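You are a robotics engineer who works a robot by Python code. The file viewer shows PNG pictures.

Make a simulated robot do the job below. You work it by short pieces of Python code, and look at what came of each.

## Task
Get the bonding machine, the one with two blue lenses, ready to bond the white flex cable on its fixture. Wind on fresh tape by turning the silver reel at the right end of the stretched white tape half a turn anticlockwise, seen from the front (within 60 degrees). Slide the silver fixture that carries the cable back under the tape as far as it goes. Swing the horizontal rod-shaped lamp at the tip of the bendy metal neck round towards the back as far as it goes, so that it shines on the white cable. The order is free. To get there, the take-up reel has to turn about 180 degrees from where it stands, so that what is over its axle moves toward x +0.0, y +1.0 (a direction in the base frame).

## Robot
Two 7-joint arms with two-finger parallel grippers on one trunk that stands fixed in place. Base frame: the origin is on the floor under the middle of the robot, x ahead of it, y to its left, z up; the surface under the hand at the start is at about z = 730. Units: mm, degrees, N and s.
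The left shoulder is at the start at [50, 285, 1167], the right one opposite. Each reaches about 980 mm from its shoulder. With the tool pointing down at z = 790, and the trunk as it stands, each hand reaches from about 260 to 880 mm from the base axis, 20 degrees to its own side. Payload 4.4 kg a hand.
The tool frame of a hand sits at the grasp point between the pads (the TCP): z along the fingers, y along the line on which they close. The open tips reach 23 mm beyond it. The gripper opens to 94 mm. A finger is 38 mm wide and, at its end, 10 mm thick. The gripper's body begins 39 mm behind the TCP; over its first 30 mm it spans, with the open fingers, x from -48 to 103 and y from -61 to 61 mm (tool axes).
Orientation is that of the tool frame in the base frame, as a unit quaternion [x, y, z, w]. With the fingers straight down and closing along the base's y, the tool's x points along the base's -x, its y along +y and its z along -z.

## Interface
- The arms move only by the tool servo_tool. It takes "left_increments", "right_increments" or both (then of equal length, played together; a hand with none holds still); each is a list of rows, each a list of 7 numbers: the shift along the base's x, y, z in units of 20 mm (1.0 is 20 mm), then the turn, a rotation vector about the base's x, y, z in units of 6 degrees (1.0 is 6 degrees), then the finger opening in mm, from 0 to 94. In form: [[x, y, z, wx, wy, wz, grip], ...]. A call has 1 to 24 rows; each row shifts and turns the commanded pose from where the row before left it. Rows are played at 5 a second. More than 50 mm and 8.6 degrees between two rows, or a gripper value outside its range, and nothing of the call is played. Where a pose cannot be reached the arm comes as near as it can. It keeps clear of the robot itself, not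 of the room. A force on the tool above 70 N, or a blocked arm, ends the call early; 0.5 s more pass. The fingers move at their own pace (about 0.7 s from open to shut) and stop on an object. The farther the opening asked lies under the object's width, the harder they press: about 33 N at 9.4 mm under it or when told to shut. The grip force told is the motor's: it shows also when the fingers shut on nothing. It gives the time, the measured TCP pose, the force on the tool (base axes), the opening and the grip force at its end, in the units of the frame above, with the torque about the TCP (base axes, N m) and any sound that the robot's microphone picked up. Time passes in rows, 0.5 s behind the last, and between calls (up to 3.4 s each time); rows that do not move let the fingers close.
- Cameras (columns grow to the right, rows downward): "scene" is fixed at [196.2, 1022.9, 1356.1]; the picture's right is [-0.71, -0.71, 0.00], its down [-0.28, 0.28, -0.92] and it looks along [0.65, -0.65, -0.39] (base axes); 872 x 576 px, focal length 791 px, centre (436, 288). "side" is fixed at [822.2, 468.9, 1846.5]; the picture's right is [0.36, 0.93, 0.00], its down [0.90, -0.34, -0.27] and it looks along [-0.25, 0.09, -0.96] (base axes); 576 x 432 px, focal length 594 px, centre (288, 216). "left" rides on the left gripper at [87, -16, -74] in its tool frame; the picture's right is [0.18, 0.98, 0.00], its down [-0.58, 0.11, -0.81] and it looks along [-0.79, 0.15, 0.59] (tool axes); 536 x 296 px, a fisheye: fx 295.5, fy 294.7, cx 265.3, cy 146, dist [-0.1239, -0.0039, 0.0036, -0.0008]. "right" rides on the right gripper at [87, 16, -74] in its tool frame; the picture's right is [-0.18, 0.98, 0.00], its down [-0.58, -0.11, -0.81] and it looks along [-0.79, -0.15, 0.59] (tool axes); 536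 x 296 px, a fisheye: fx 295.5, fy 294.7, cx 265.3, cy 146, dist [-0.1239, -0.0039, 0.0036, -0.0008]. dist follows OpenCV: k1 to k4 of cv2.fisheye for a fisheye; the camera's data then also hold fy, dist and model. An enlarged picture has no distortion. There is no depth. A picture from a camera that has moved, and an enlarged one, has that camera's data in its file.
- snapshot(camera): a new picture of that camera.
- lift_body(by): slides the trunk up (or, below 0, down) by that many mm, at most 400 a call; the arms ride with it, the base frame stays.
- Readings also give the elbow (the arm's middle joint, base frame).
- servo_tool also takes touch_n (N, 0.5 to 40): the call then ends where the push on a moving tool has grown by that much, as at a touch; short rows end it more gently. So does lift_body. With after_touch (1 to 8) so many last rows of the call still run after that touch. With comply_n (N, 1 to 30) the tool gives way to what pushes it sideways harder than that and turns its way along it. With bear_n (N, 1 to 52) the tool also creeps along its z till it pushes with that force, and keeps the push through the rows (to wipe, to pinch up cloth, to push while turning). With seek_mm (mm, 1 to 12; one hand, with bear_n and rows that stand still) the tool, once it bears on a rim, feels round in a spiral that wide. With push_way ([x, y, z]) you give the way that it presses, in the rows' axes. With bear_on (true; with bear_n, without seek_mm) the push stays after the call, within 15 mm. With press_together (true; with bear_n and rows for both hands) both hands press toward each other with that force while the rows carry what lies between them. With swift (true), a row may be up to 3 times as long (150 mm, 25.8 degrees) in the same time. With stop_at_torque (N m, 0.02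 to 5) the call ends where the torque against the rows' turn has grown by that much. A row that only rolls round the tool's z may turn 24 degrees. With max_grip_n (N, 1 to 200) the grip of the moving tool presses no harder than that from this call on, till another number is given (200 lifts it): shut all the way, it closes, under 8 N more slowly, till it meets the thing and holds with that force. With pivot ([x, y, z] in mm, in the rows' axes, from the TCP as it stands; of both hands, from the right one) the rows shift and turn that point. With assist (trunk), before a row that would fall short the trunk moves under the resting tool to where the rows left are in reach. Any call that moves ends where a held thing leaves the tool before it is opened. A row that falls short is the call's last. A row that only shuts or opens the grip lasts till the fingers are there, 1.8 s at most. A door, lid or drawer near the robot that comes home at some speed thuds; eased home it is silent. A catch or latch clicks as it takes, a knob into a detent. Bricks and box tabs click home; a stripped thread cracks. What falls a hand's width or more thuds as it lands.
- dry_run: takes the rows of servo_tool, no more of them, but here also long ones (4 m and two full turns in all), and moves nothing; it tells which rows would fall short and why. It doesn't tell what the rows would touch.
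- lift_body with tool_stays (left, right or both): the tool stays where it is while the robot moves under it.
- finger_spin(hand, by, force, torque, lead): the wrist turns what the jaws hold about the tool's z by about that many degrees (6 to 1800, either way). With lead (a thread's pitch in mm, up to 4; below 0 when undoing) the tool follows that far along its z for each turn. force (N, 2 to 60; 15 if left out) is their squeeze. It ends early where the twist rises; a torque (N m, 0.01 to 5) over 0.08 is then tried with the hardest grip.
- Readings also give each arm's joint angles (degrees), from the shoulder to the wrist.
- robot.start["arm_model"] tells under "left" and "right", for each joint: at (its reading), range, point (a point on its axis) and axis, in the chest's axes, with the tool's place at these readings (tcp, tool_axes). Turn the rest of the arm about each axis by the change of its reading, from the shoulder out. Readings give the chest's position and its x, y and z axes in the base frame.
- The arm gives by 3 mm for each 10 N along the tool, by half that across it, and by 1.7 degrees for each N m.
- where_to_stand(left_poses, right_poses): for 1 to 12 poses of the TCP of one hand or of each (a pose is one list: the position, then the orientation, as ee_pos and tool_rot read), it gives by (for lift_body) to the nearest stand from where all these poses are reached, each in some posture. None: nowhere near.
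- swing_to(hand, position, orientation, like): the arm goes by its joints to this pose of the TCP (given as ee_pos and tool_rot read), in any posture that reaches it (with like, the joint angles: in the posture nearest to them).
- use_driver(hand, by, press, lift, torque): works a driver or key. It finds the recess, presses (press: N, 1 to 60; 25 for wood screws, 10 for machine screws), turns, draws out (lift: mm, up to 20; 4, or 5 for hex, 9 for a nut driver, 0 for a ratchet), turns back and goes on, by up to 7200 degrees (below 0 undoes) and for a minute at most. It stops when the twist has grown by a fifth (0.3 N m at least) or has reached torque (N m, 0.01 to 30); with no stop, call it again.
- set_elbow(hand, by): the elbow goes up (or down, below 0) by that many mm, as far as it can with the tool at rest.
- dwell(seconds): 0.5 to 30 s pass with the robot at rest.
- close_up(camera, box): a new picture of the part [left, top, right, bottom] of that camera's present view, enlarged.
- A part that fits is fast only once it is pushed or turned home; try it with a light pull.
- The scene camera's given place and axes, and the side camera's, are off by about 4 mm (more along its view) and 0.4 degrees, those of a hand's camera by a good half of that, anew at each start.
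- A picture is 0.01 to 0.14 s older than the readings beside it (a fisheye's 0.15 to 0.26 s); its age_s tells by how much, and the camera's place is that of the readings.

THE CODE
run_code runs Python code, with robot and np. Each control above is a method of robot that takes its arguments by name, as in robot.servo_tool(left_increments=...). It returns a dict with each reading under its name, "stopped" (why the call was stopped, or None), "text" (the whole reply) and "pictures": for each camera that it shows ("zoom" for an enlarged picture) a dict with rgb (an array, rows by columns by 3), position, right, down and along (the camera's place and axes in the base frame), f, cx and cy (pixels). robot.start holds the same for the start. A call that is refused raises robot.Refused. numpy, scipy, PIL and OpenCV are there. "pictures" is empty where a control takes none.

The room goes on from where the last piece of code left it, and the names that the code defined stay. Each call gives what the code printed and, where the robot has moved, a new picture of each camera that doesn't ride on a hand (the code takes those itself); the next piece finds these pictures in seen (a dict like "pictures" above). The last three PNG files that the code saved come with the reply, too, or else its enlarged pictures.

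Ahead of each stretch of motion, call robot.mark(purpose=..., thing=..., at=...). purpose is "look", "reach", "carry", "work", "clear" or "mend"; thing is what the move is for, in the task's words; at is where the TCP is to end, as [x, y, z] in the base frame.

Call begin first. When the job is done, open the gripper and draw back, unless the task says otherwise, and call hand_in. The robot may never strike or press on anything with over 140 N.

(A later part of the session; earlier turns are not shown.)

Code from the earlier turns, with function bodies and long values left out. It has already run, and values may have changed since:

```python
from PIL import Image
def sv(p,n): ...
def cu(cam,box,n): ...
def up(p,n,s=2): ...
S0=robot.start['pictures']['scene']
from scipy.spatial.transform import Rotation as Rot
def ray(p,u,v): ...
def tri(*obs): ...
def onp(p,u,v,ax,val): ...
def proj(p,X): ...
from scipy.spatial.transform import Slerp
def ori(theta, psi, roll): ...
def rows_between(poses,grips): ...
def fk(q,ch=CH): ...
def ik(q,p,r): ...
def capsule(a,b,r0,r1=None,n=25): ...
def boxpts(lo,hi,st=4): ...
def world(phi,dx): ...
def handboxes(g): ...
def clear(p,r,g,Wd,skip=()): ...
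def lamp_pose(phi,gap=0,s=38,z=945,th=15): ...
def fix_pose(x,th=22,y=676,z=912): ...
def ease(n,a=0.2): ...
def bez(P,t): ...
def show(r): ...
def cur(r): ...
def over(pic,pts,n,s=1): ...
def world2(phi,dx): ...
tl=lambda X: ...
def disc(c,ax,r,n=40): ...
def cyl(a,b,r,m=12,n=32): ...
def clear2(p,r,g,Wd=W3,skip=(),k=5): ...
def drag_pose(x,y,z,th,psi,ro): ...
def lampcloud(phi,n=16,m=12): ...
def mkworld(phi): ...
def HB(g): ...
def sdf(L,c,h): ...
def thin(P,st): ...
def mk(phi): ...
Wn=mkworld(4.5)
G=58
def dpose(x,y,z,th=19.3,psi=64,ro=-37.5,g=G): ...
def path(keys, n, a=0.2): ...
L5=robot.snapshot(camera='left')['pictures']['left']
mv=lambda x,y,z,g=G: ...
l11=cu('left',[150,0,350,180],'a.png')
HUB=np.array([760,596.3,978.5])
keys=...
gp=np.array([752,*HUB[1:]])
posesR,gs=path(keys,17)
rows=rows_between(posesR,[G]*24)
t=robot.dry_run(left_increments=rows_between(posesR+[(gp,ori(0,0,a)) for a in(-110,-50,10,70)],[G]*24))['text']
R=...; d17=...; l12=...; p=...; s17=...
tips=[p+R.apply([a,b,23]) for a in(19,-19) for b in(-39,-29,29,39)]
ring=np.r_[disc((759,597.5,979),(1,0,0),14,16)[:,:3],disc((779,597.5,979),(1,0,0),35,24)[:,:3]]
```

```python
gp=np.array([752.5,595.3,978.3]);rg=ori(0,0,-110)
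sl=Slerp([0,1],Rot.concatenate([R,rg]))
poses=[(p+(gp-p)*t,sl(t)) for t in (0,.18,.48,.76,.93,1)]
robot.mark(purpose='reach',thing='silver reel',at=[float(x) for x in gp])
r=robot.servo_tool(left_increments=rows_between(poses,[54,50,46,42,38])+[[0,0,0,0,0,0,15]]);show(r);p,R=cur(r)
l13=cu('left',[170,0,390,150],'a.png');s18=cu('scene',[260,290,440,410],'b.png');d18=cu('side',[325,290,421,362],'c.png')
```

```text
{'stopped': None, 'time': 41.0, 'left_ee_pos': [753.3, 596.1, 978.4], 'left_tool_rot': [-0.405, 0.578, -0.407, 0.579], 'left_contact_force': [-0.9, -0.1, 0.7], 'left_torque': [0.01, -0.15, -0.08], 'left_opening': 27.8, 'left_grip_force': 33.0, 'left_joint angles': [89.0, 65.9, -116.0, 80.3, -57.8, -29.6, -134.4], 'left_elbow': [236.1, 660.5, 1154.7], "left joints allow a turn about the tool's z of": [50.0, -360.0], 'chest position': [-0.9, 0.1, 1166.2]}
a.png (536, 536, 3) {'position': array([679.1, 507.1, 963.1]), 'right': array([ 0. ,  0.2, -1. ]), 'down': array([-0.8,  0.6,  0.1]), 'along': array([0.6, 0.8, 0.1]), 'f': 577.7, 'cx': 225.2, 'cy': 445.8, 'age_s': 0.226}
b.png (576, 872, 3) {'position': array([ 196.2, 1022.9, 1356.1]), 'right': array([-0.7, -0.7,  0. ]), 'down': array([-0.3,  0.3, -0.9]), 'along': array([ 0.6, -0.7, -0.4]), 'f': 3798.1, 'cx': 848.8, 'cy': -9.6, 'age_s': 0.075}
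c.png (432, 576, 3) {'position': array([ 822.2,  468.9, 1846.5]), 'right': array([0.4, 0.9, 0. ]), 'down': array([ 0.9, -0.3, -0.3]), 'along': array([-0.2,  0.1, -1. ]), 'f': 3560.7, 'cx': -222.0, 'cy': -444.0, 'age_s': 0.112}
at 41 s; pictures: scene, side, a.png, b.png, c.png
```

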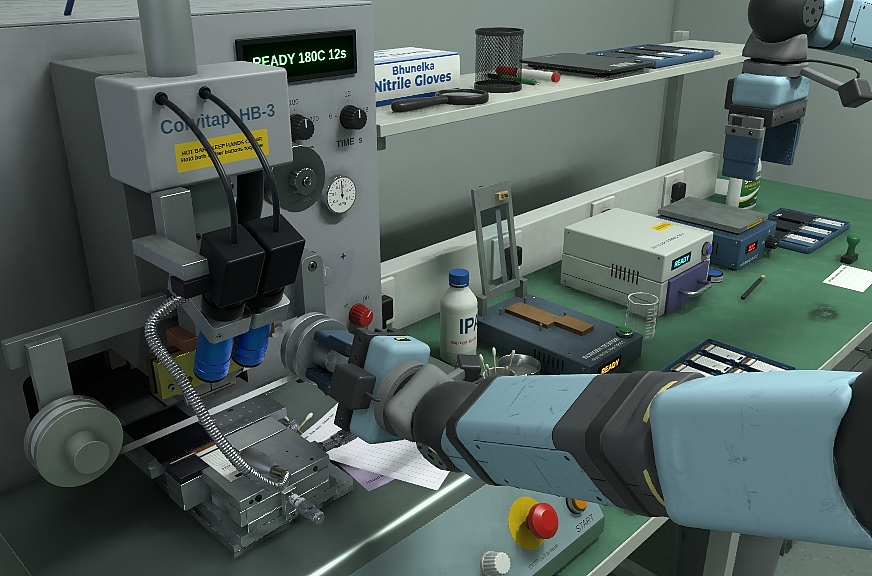

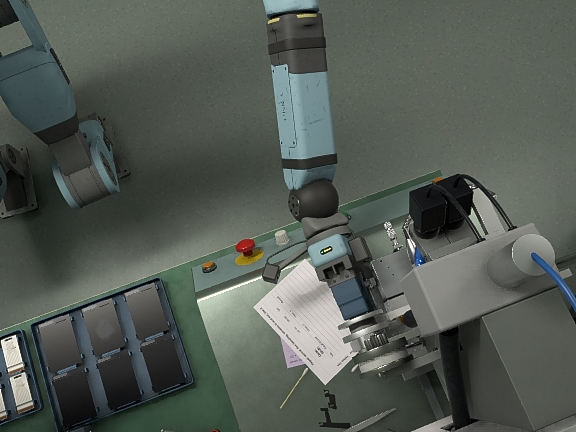

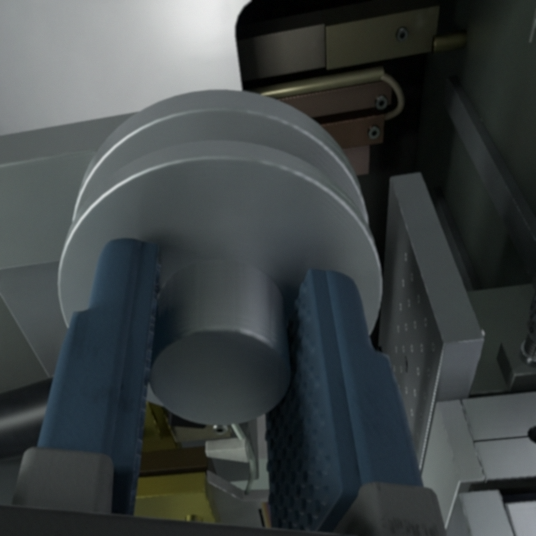

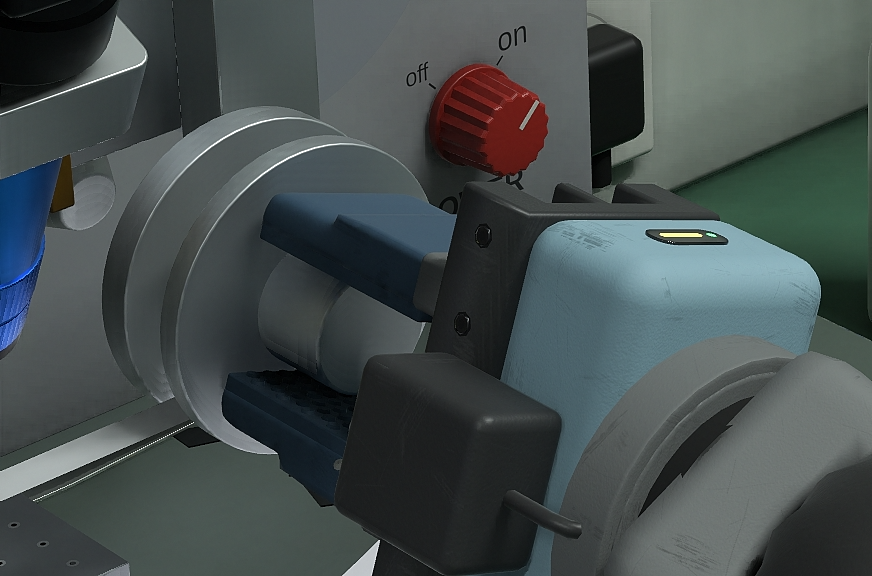

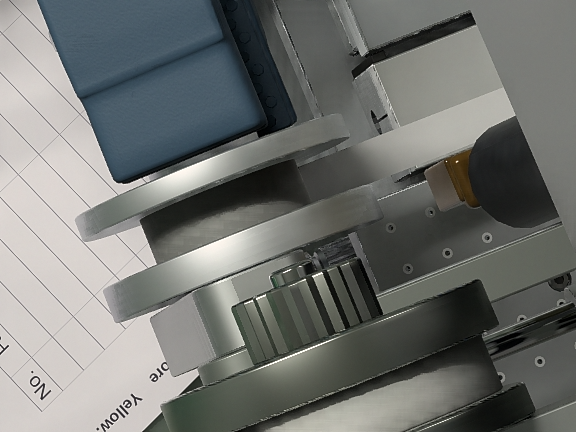

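```python
Rg0=R
st=np.diff(ease(24,0.1))*180;print(st.max())
rows=[[0,0,0,float(-a/6),0,0,15] for a in st]
t=robot.dry_run(left_increments=rows)['text'];print(t)
if 'every row is in reach' in t:
    robot.mark(purpose='work',thing='silver reel',at=[float(x) for x in p])
    r=robot.servo_tool(left_increments=rows,stop_at_torque=0.5);show(r);p,R=cur(r);print((R*Rg0.inv()).as_rotvec(degrees=True));print(r['text'][-250:])
    l14=cu('left',[170,0,390,150],'a.png');s19=cu('scene',[200,290,480,500],'b.png');d19=cu('side',[325,290,421,362],'c.png')
```

```text
8.132530120481935
every row is in reach
{'stopped': None, 'time': 46.2, 'left_ee_pos': [753.1, 593.3, 976.8], 'left_tool_rot': [0.579, 0.407, 0.576, 0.409], 'left_contact_force': [-4.2, -7.9, 0.7], 'left_torque': [0.0, -0.46, -0.27], 'left_opening': 27.8, 'left_grip_force': 32.6, 'left_joint angles': [60.2, 66.9, -75.5, 80.5, -56.7, -19.5, 29.7], 'left_elbow': [212.5, 664.3, 1082.2], "left joints allow a turn about the tool's z of": [230.0, -360.0], 'chest position': [0.7, -1.7, 1166.8]}
[179.6  -0.6   0.1]
w: [468.2, -303.6, 1216.4]
left joints allow a turn about the tool's z of: [230.0, -360.0]
trunk travel left (down, up): [-246.0, 317.0]
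chest position: [0.7, -1.7, 1166.8]
chest axes: [[1.0, 0.0, 0.0003], [0.0, 1.0, 0.0008], [-0.0003, -0.0008, 1.0]]
a.png (536, 536, 3) {'position': array([679.6, 680.5, 990.8]), 'right': array([ 0. , -0.2,  1. ]), 'down': array([-0.8, -0.6, -0.1]), 'along': array([ 0.6, -0.8, -0.1]), 'f': 577.7, 'cx': 225.2, 'cy': 445.8, 'age_s': 0.218}
b.png (576, 872, 3) {'position': array([ 196.2, 1022.9, 1356.1]), 'right': array([-0.7, -0.7,  0. ]), 'down': array([-0.3,  0.3, -0.9]), 'along': array([ 0.6, -0.7, -0.4]), 'f': 2170.4, 'cx': 699.3, 'cy': -5.5, 'age_s': 0.067}
c.png (432, 576, 3) {'position': array([ 822.2,  468.9, 1846.5]), 'right': array([0.4, 0.9, 0. ]), 'down': array([ 0.9, -0.3, -0.3]), 'along': array([-0.2,  0.1, -1. ]), 'f': 3560.7, 'cx': -222.0, 'cy': -444.0, 'age_s': 0.104}
at 46 s; pictures: scene, side, a.png, b.png, c.png
```

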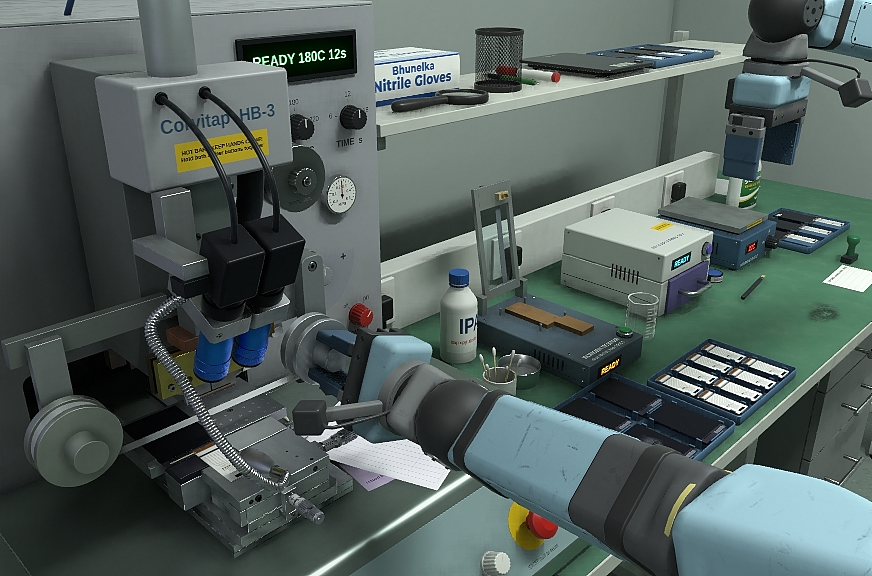

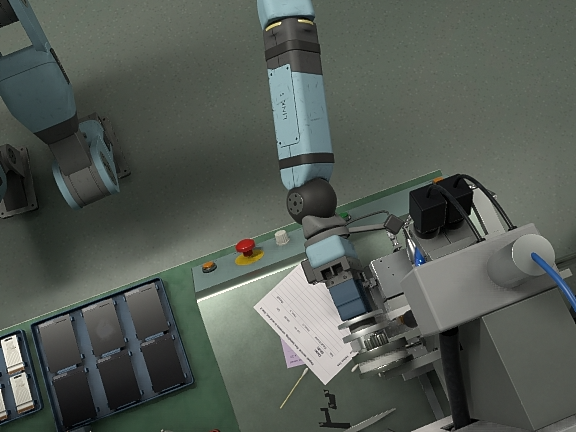

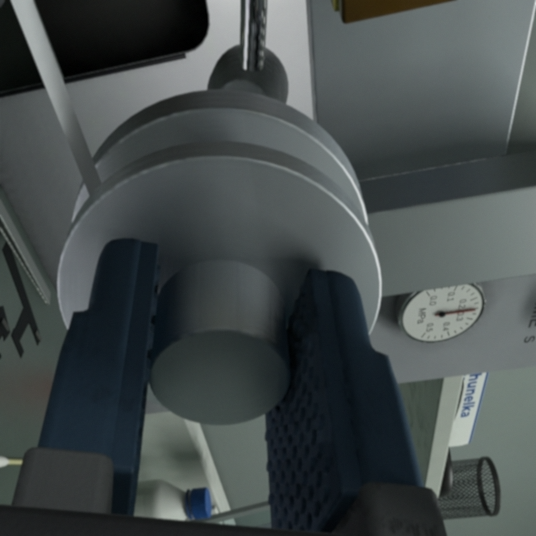

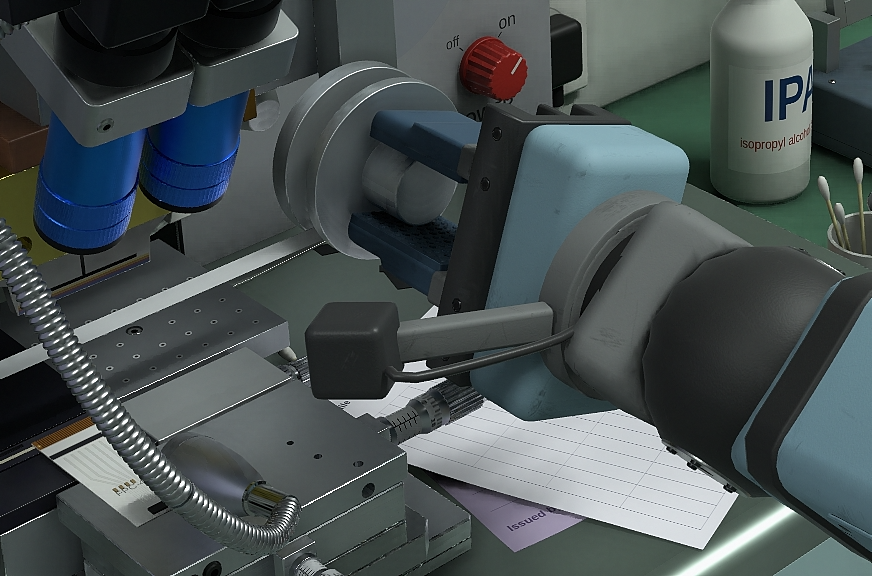

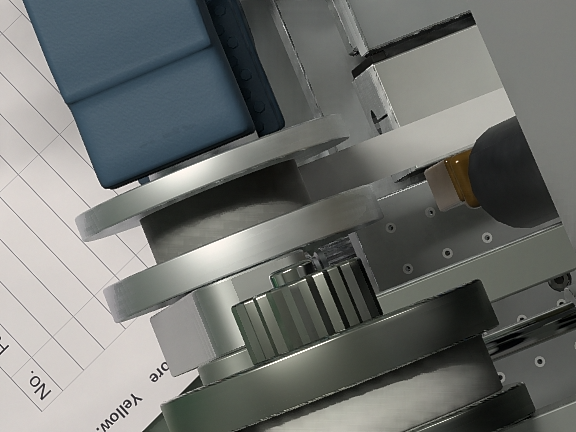

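```python
end=np.array([590,575,1030.])
ts=ease(9,0.3)
poses=[(p,R),(p,R)]+[(bez([p,p+[-70,0,0],p+[-110,-5,10],end],t),R) for t in ts[1:]]
gs=[52,56,60,66,78,94,94,94,94,94]
for (pp,rr),g in zip(poses[1:],gs): print(pp,g,clear2(pp,rr,g,Wn,skip=[('flange','f')],k=2))
rows=rows_between(poses,gs)
t=robot.dry_run(left_increments=rows)['text'];print(t)
if 'every row is in reach' in t:
    robot.mark(purpose='clear',thing='silver reel',at=[float(x) for x in end])
    r=robot.servo_tool(left_increments=rows);show(r)
    s20=cu('scene',[120,360,420,576],'a.png');d20=cu('side',[330,190,458,286],'b.png');s21=cu('scene',[180,425,300,505],'c.png')
```

```text
[753.1 593.3 976.8] 52 [(9.8, 'tape', 'ft2'), (10.7, 'micR', 'rail')]
[742.7 593.3 976.9] 56 [(13.4, 'hub', 'ft1'), (13.6, 'micR', 'fb2')]
[724.5 593.  977.5] 60 [(12.9, 'micR', 'fb2'), (16.4, 'micR', 'ft2')]
[700.1 592.  979.7] 66 [(16.5, 'micR', 'ft2'), (27.0, 'micR', 'fb2')]
[676.5 590.3 984.1] 78 [(29.2, 'micR', 'ft2'), (38.1, 'fix', 'ft2')]
[654.2 587.8 991. ] 94 [(44.4, 'fix', 'ft2'), (48.3, 'micR', 'ft2')]
[ 632.7  584.3 1000.9] 94 [(64.9, 'fix', 'ft2'), (72.0, 'micR', 'ft2')]
[ 612.3  580.3 1013.3] 94 [(87.8, 'fix', 'ft2'), (91.4, 'deck', 'ft2')]
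[ 598.   577.  1023.7] 94 [(103.6, 'deck', 'ft2'), (105.3, 'fix', 'ft2')]
[ 590.  575. 1030.] 94 [(111.6, 'deck', 'ft2'), (115.4, 'fix', 'ft2')]
every row is in reach
{'stopped': None, 'time': 49.3, 'left_ee_pos': [588.9, 577.9, 1030.2], 'left_tool_rot': [0.578, 0.41, 0.578, 0.405], 'left_contact_force': [0.1, -0.6, 0.5], 'left_torque': [0.0, 0.01, 0.02], 'left_opening': 93.8, 'left_grip_force': 0.1, 'left_joint angles': [55.2, 89.8, -75.0, 111.4, -43.6, -29.1, 20.2], 'left_elbow': [71.1, 703.7, 1161.7], "left joints allow a turn about the tool's z of": [190.0, -150.0], 'chest position': [0.4, -0.4, 1166.9]}
a.png (576, 872, 3) {'position': array([ 196.2, 1022.9, 1356.1]), 'right': array([-0.7, -0.7,  0. ]), 'down': array([-0.3,  0.3, -0.9]), 'along': array([ 0.6, -0.7, -0.4]), 'f': 2110.1, 'cx': 878.7, 'cy': -192.0, 'age_s': 0.106}
b.png (432, 576, 3) {'position': array([ 822.2,  468.9, 1846.5]), 'right': array([0.4, 0.9, 0. ]), 'down': array([ 0.9, -0.3, -0.3]), 'along': array([-0.2,  0.1, -1. ]), 'f': 2670.5, 'cx': -189.0, 'cy': 117.0, 'age_s': 0.076}
c.png (576, 872, 3) {'position': array([ 196.2, 1022.9, 1356.1]), 'right': array([-0.7, -0.7,  0. ]), 'down': array([-0.3,  0.3, -0.9]), 'along': array([ 0.6, -0.7, -0.4]), 'f': 5697.2, 'cx': 1847.2, 'cy': -986.4, 'age_s': 0.106}
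at 49 s; pictures: scene, side, a.png, b.png, c.png
```

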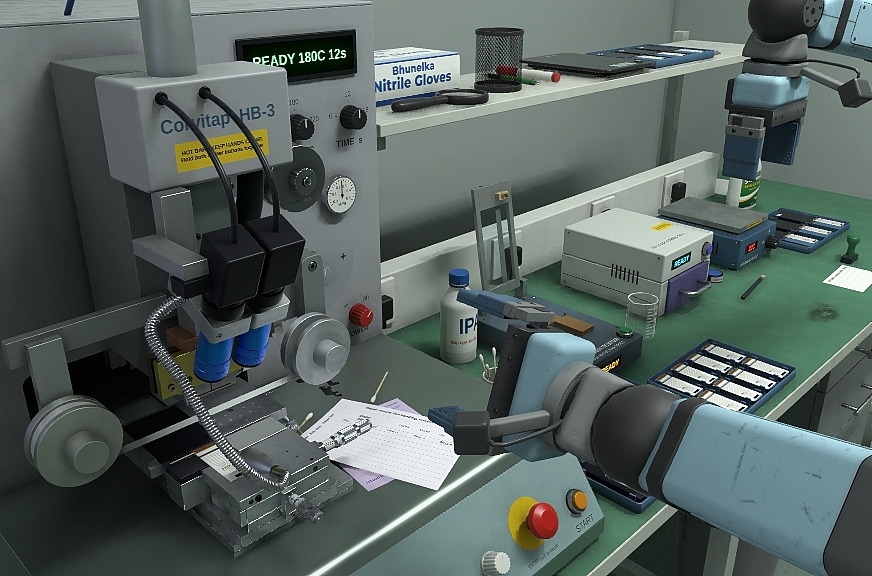

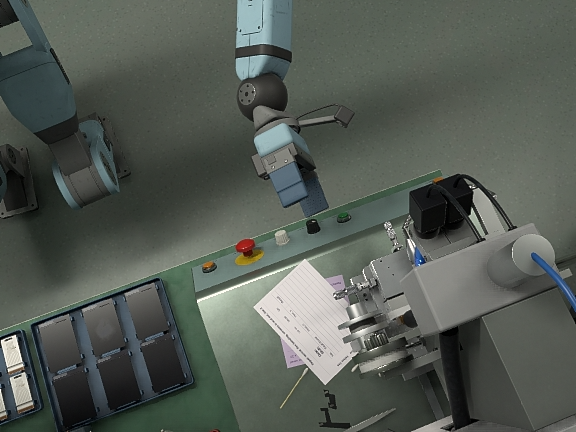

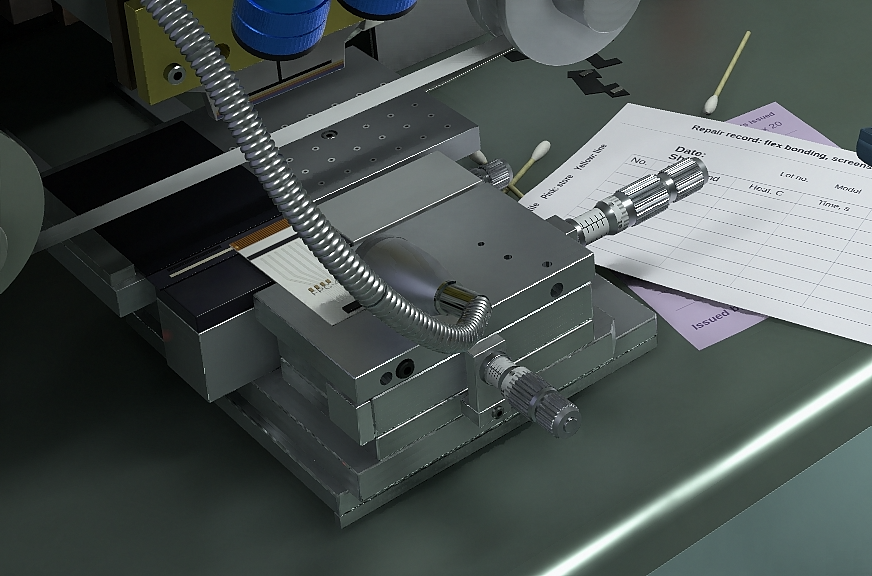

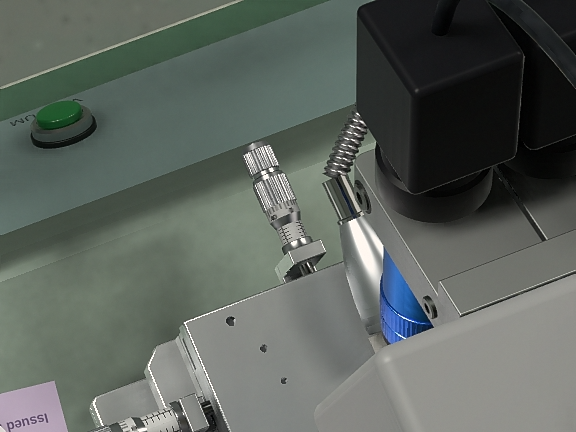

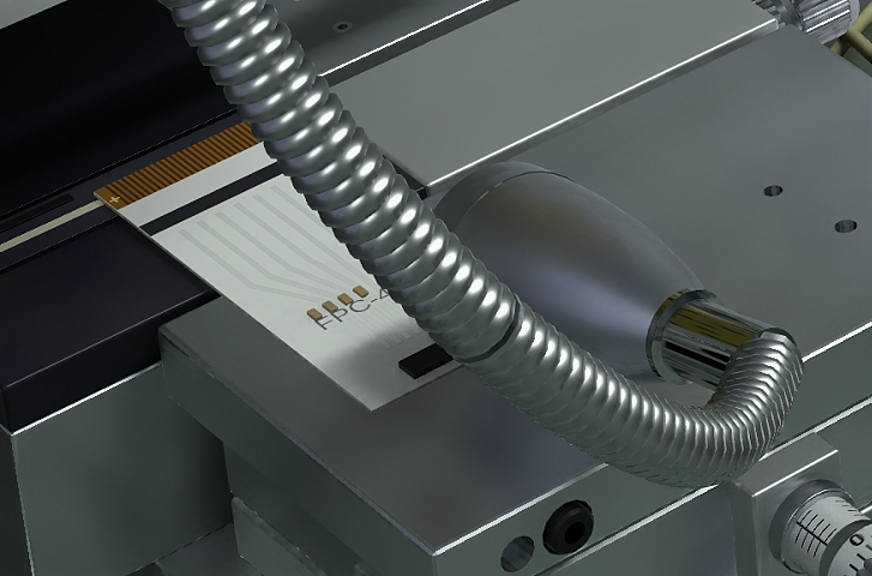

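```python
W0=dict(mkworld(4.5))
for k in('fix','vac','micF','micR'):W0[k]=W0[k]-[40,0,0,0]
print('at lamp stop',clear2(np.array([701.4,691.8,954.8]),Rot.from_quat([0.777,0.225,0.566,-0.162]),0,W0,k=10))
print('at fixture stop',clear2(np.array([671.2,675.1,903.6]),Rot.from_quat([0.829,-0.001,0.559,-0.002]),0,Wn,k=8))
a=onp(l11,178,460,2,946);c=onp(l11,289,292,2,938);print('lamp yaw',np.degrees(np.arctan2(*(c-a)[1::-1])))
print('fixture hole',onp(d20,231,321,2,922),'cable',onp(s21,94,192,2,922),onp(s21,371,411,2,922))
S1=robot.snapshot(camera='scene')['pictures']['scene']
A=np.asarray(S0['rgb']).astype(float).mean(2);B=np.asarray(S1['rgb']).astype(float).mean(2)
Image.fromarray(np.clip(np.dstack([A,B,B])*1.3,0,255).astype(np.uint8)).resize((1308,864)).save('a.png')
```

```text
at lamp stop [(1.6, 'lamp', 'ft2'), (8.2, 'fix', 'ft1'), (8.2, 'fix', 'ft2'), (9.4, 'lamp', 'ft1'), (11.8, 'lamp', 'fb2'), (14.3, 'fix', 'fb1'), (14.3, 'fix', 'fb2'), (16.0, 'neck', 'fb2'), (17.1, 'fix', 'sb'), (18.6, 'fix', 'rail')]
at fixture stop [(1.5, 'fix', 'ft1'), (1.5, 'fix', 'ft2'), (10.9, 'micF', 'fb2'), (13.5, 'micF', 'rail'), (14.9, 'micF', 'ft2'), (15.3, 'deck', 'ft1'), (16.3, 'deck', 'ft2'), (19.1, 'neck', 'rail')]
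lamp yaw 1.4665116479741764
fixture hole [705.8 671.4 922. ] cable [797.2 744.  922. ] [731.3 743.4 922. ]
at 49 s; pictures: a.png
```

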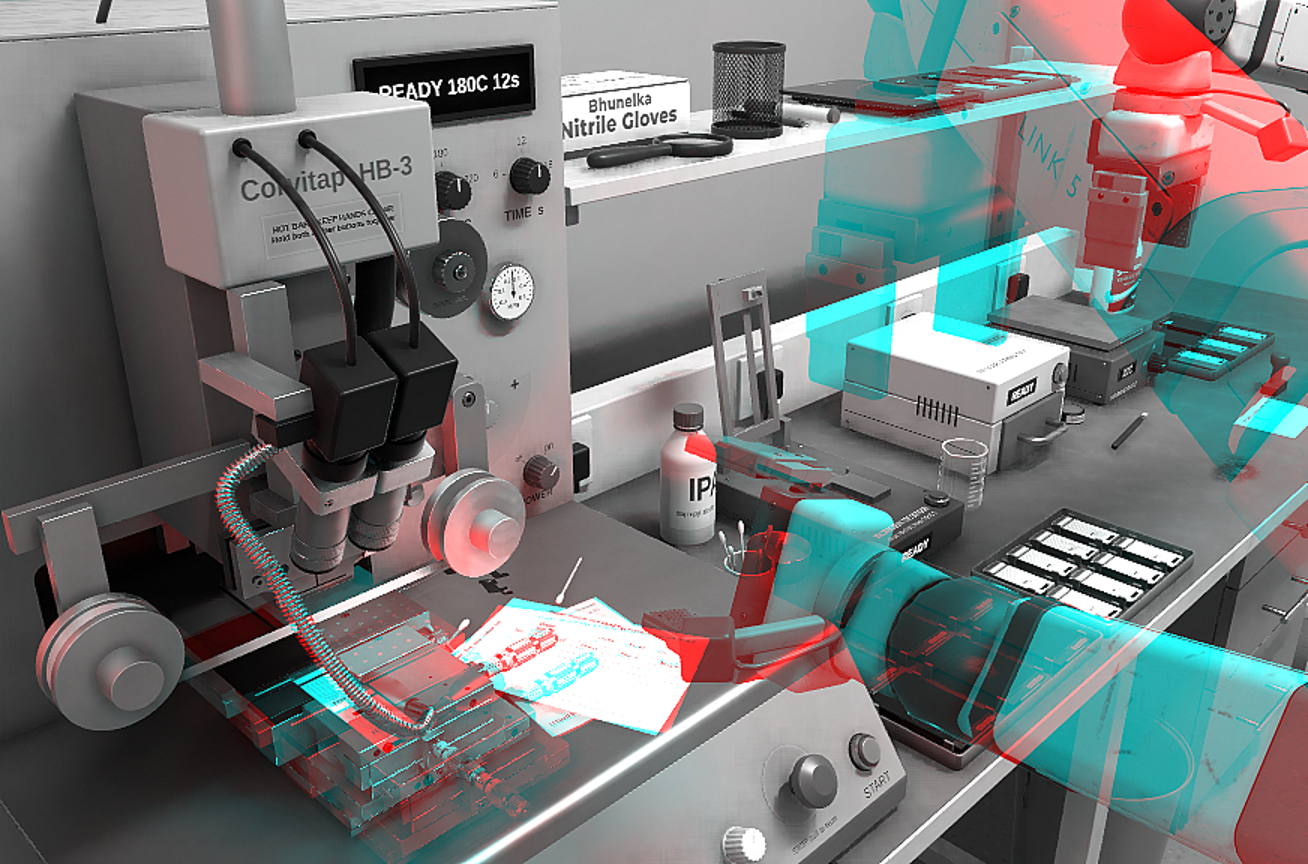

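Request:
hand_in()

```text
Handed in.
```

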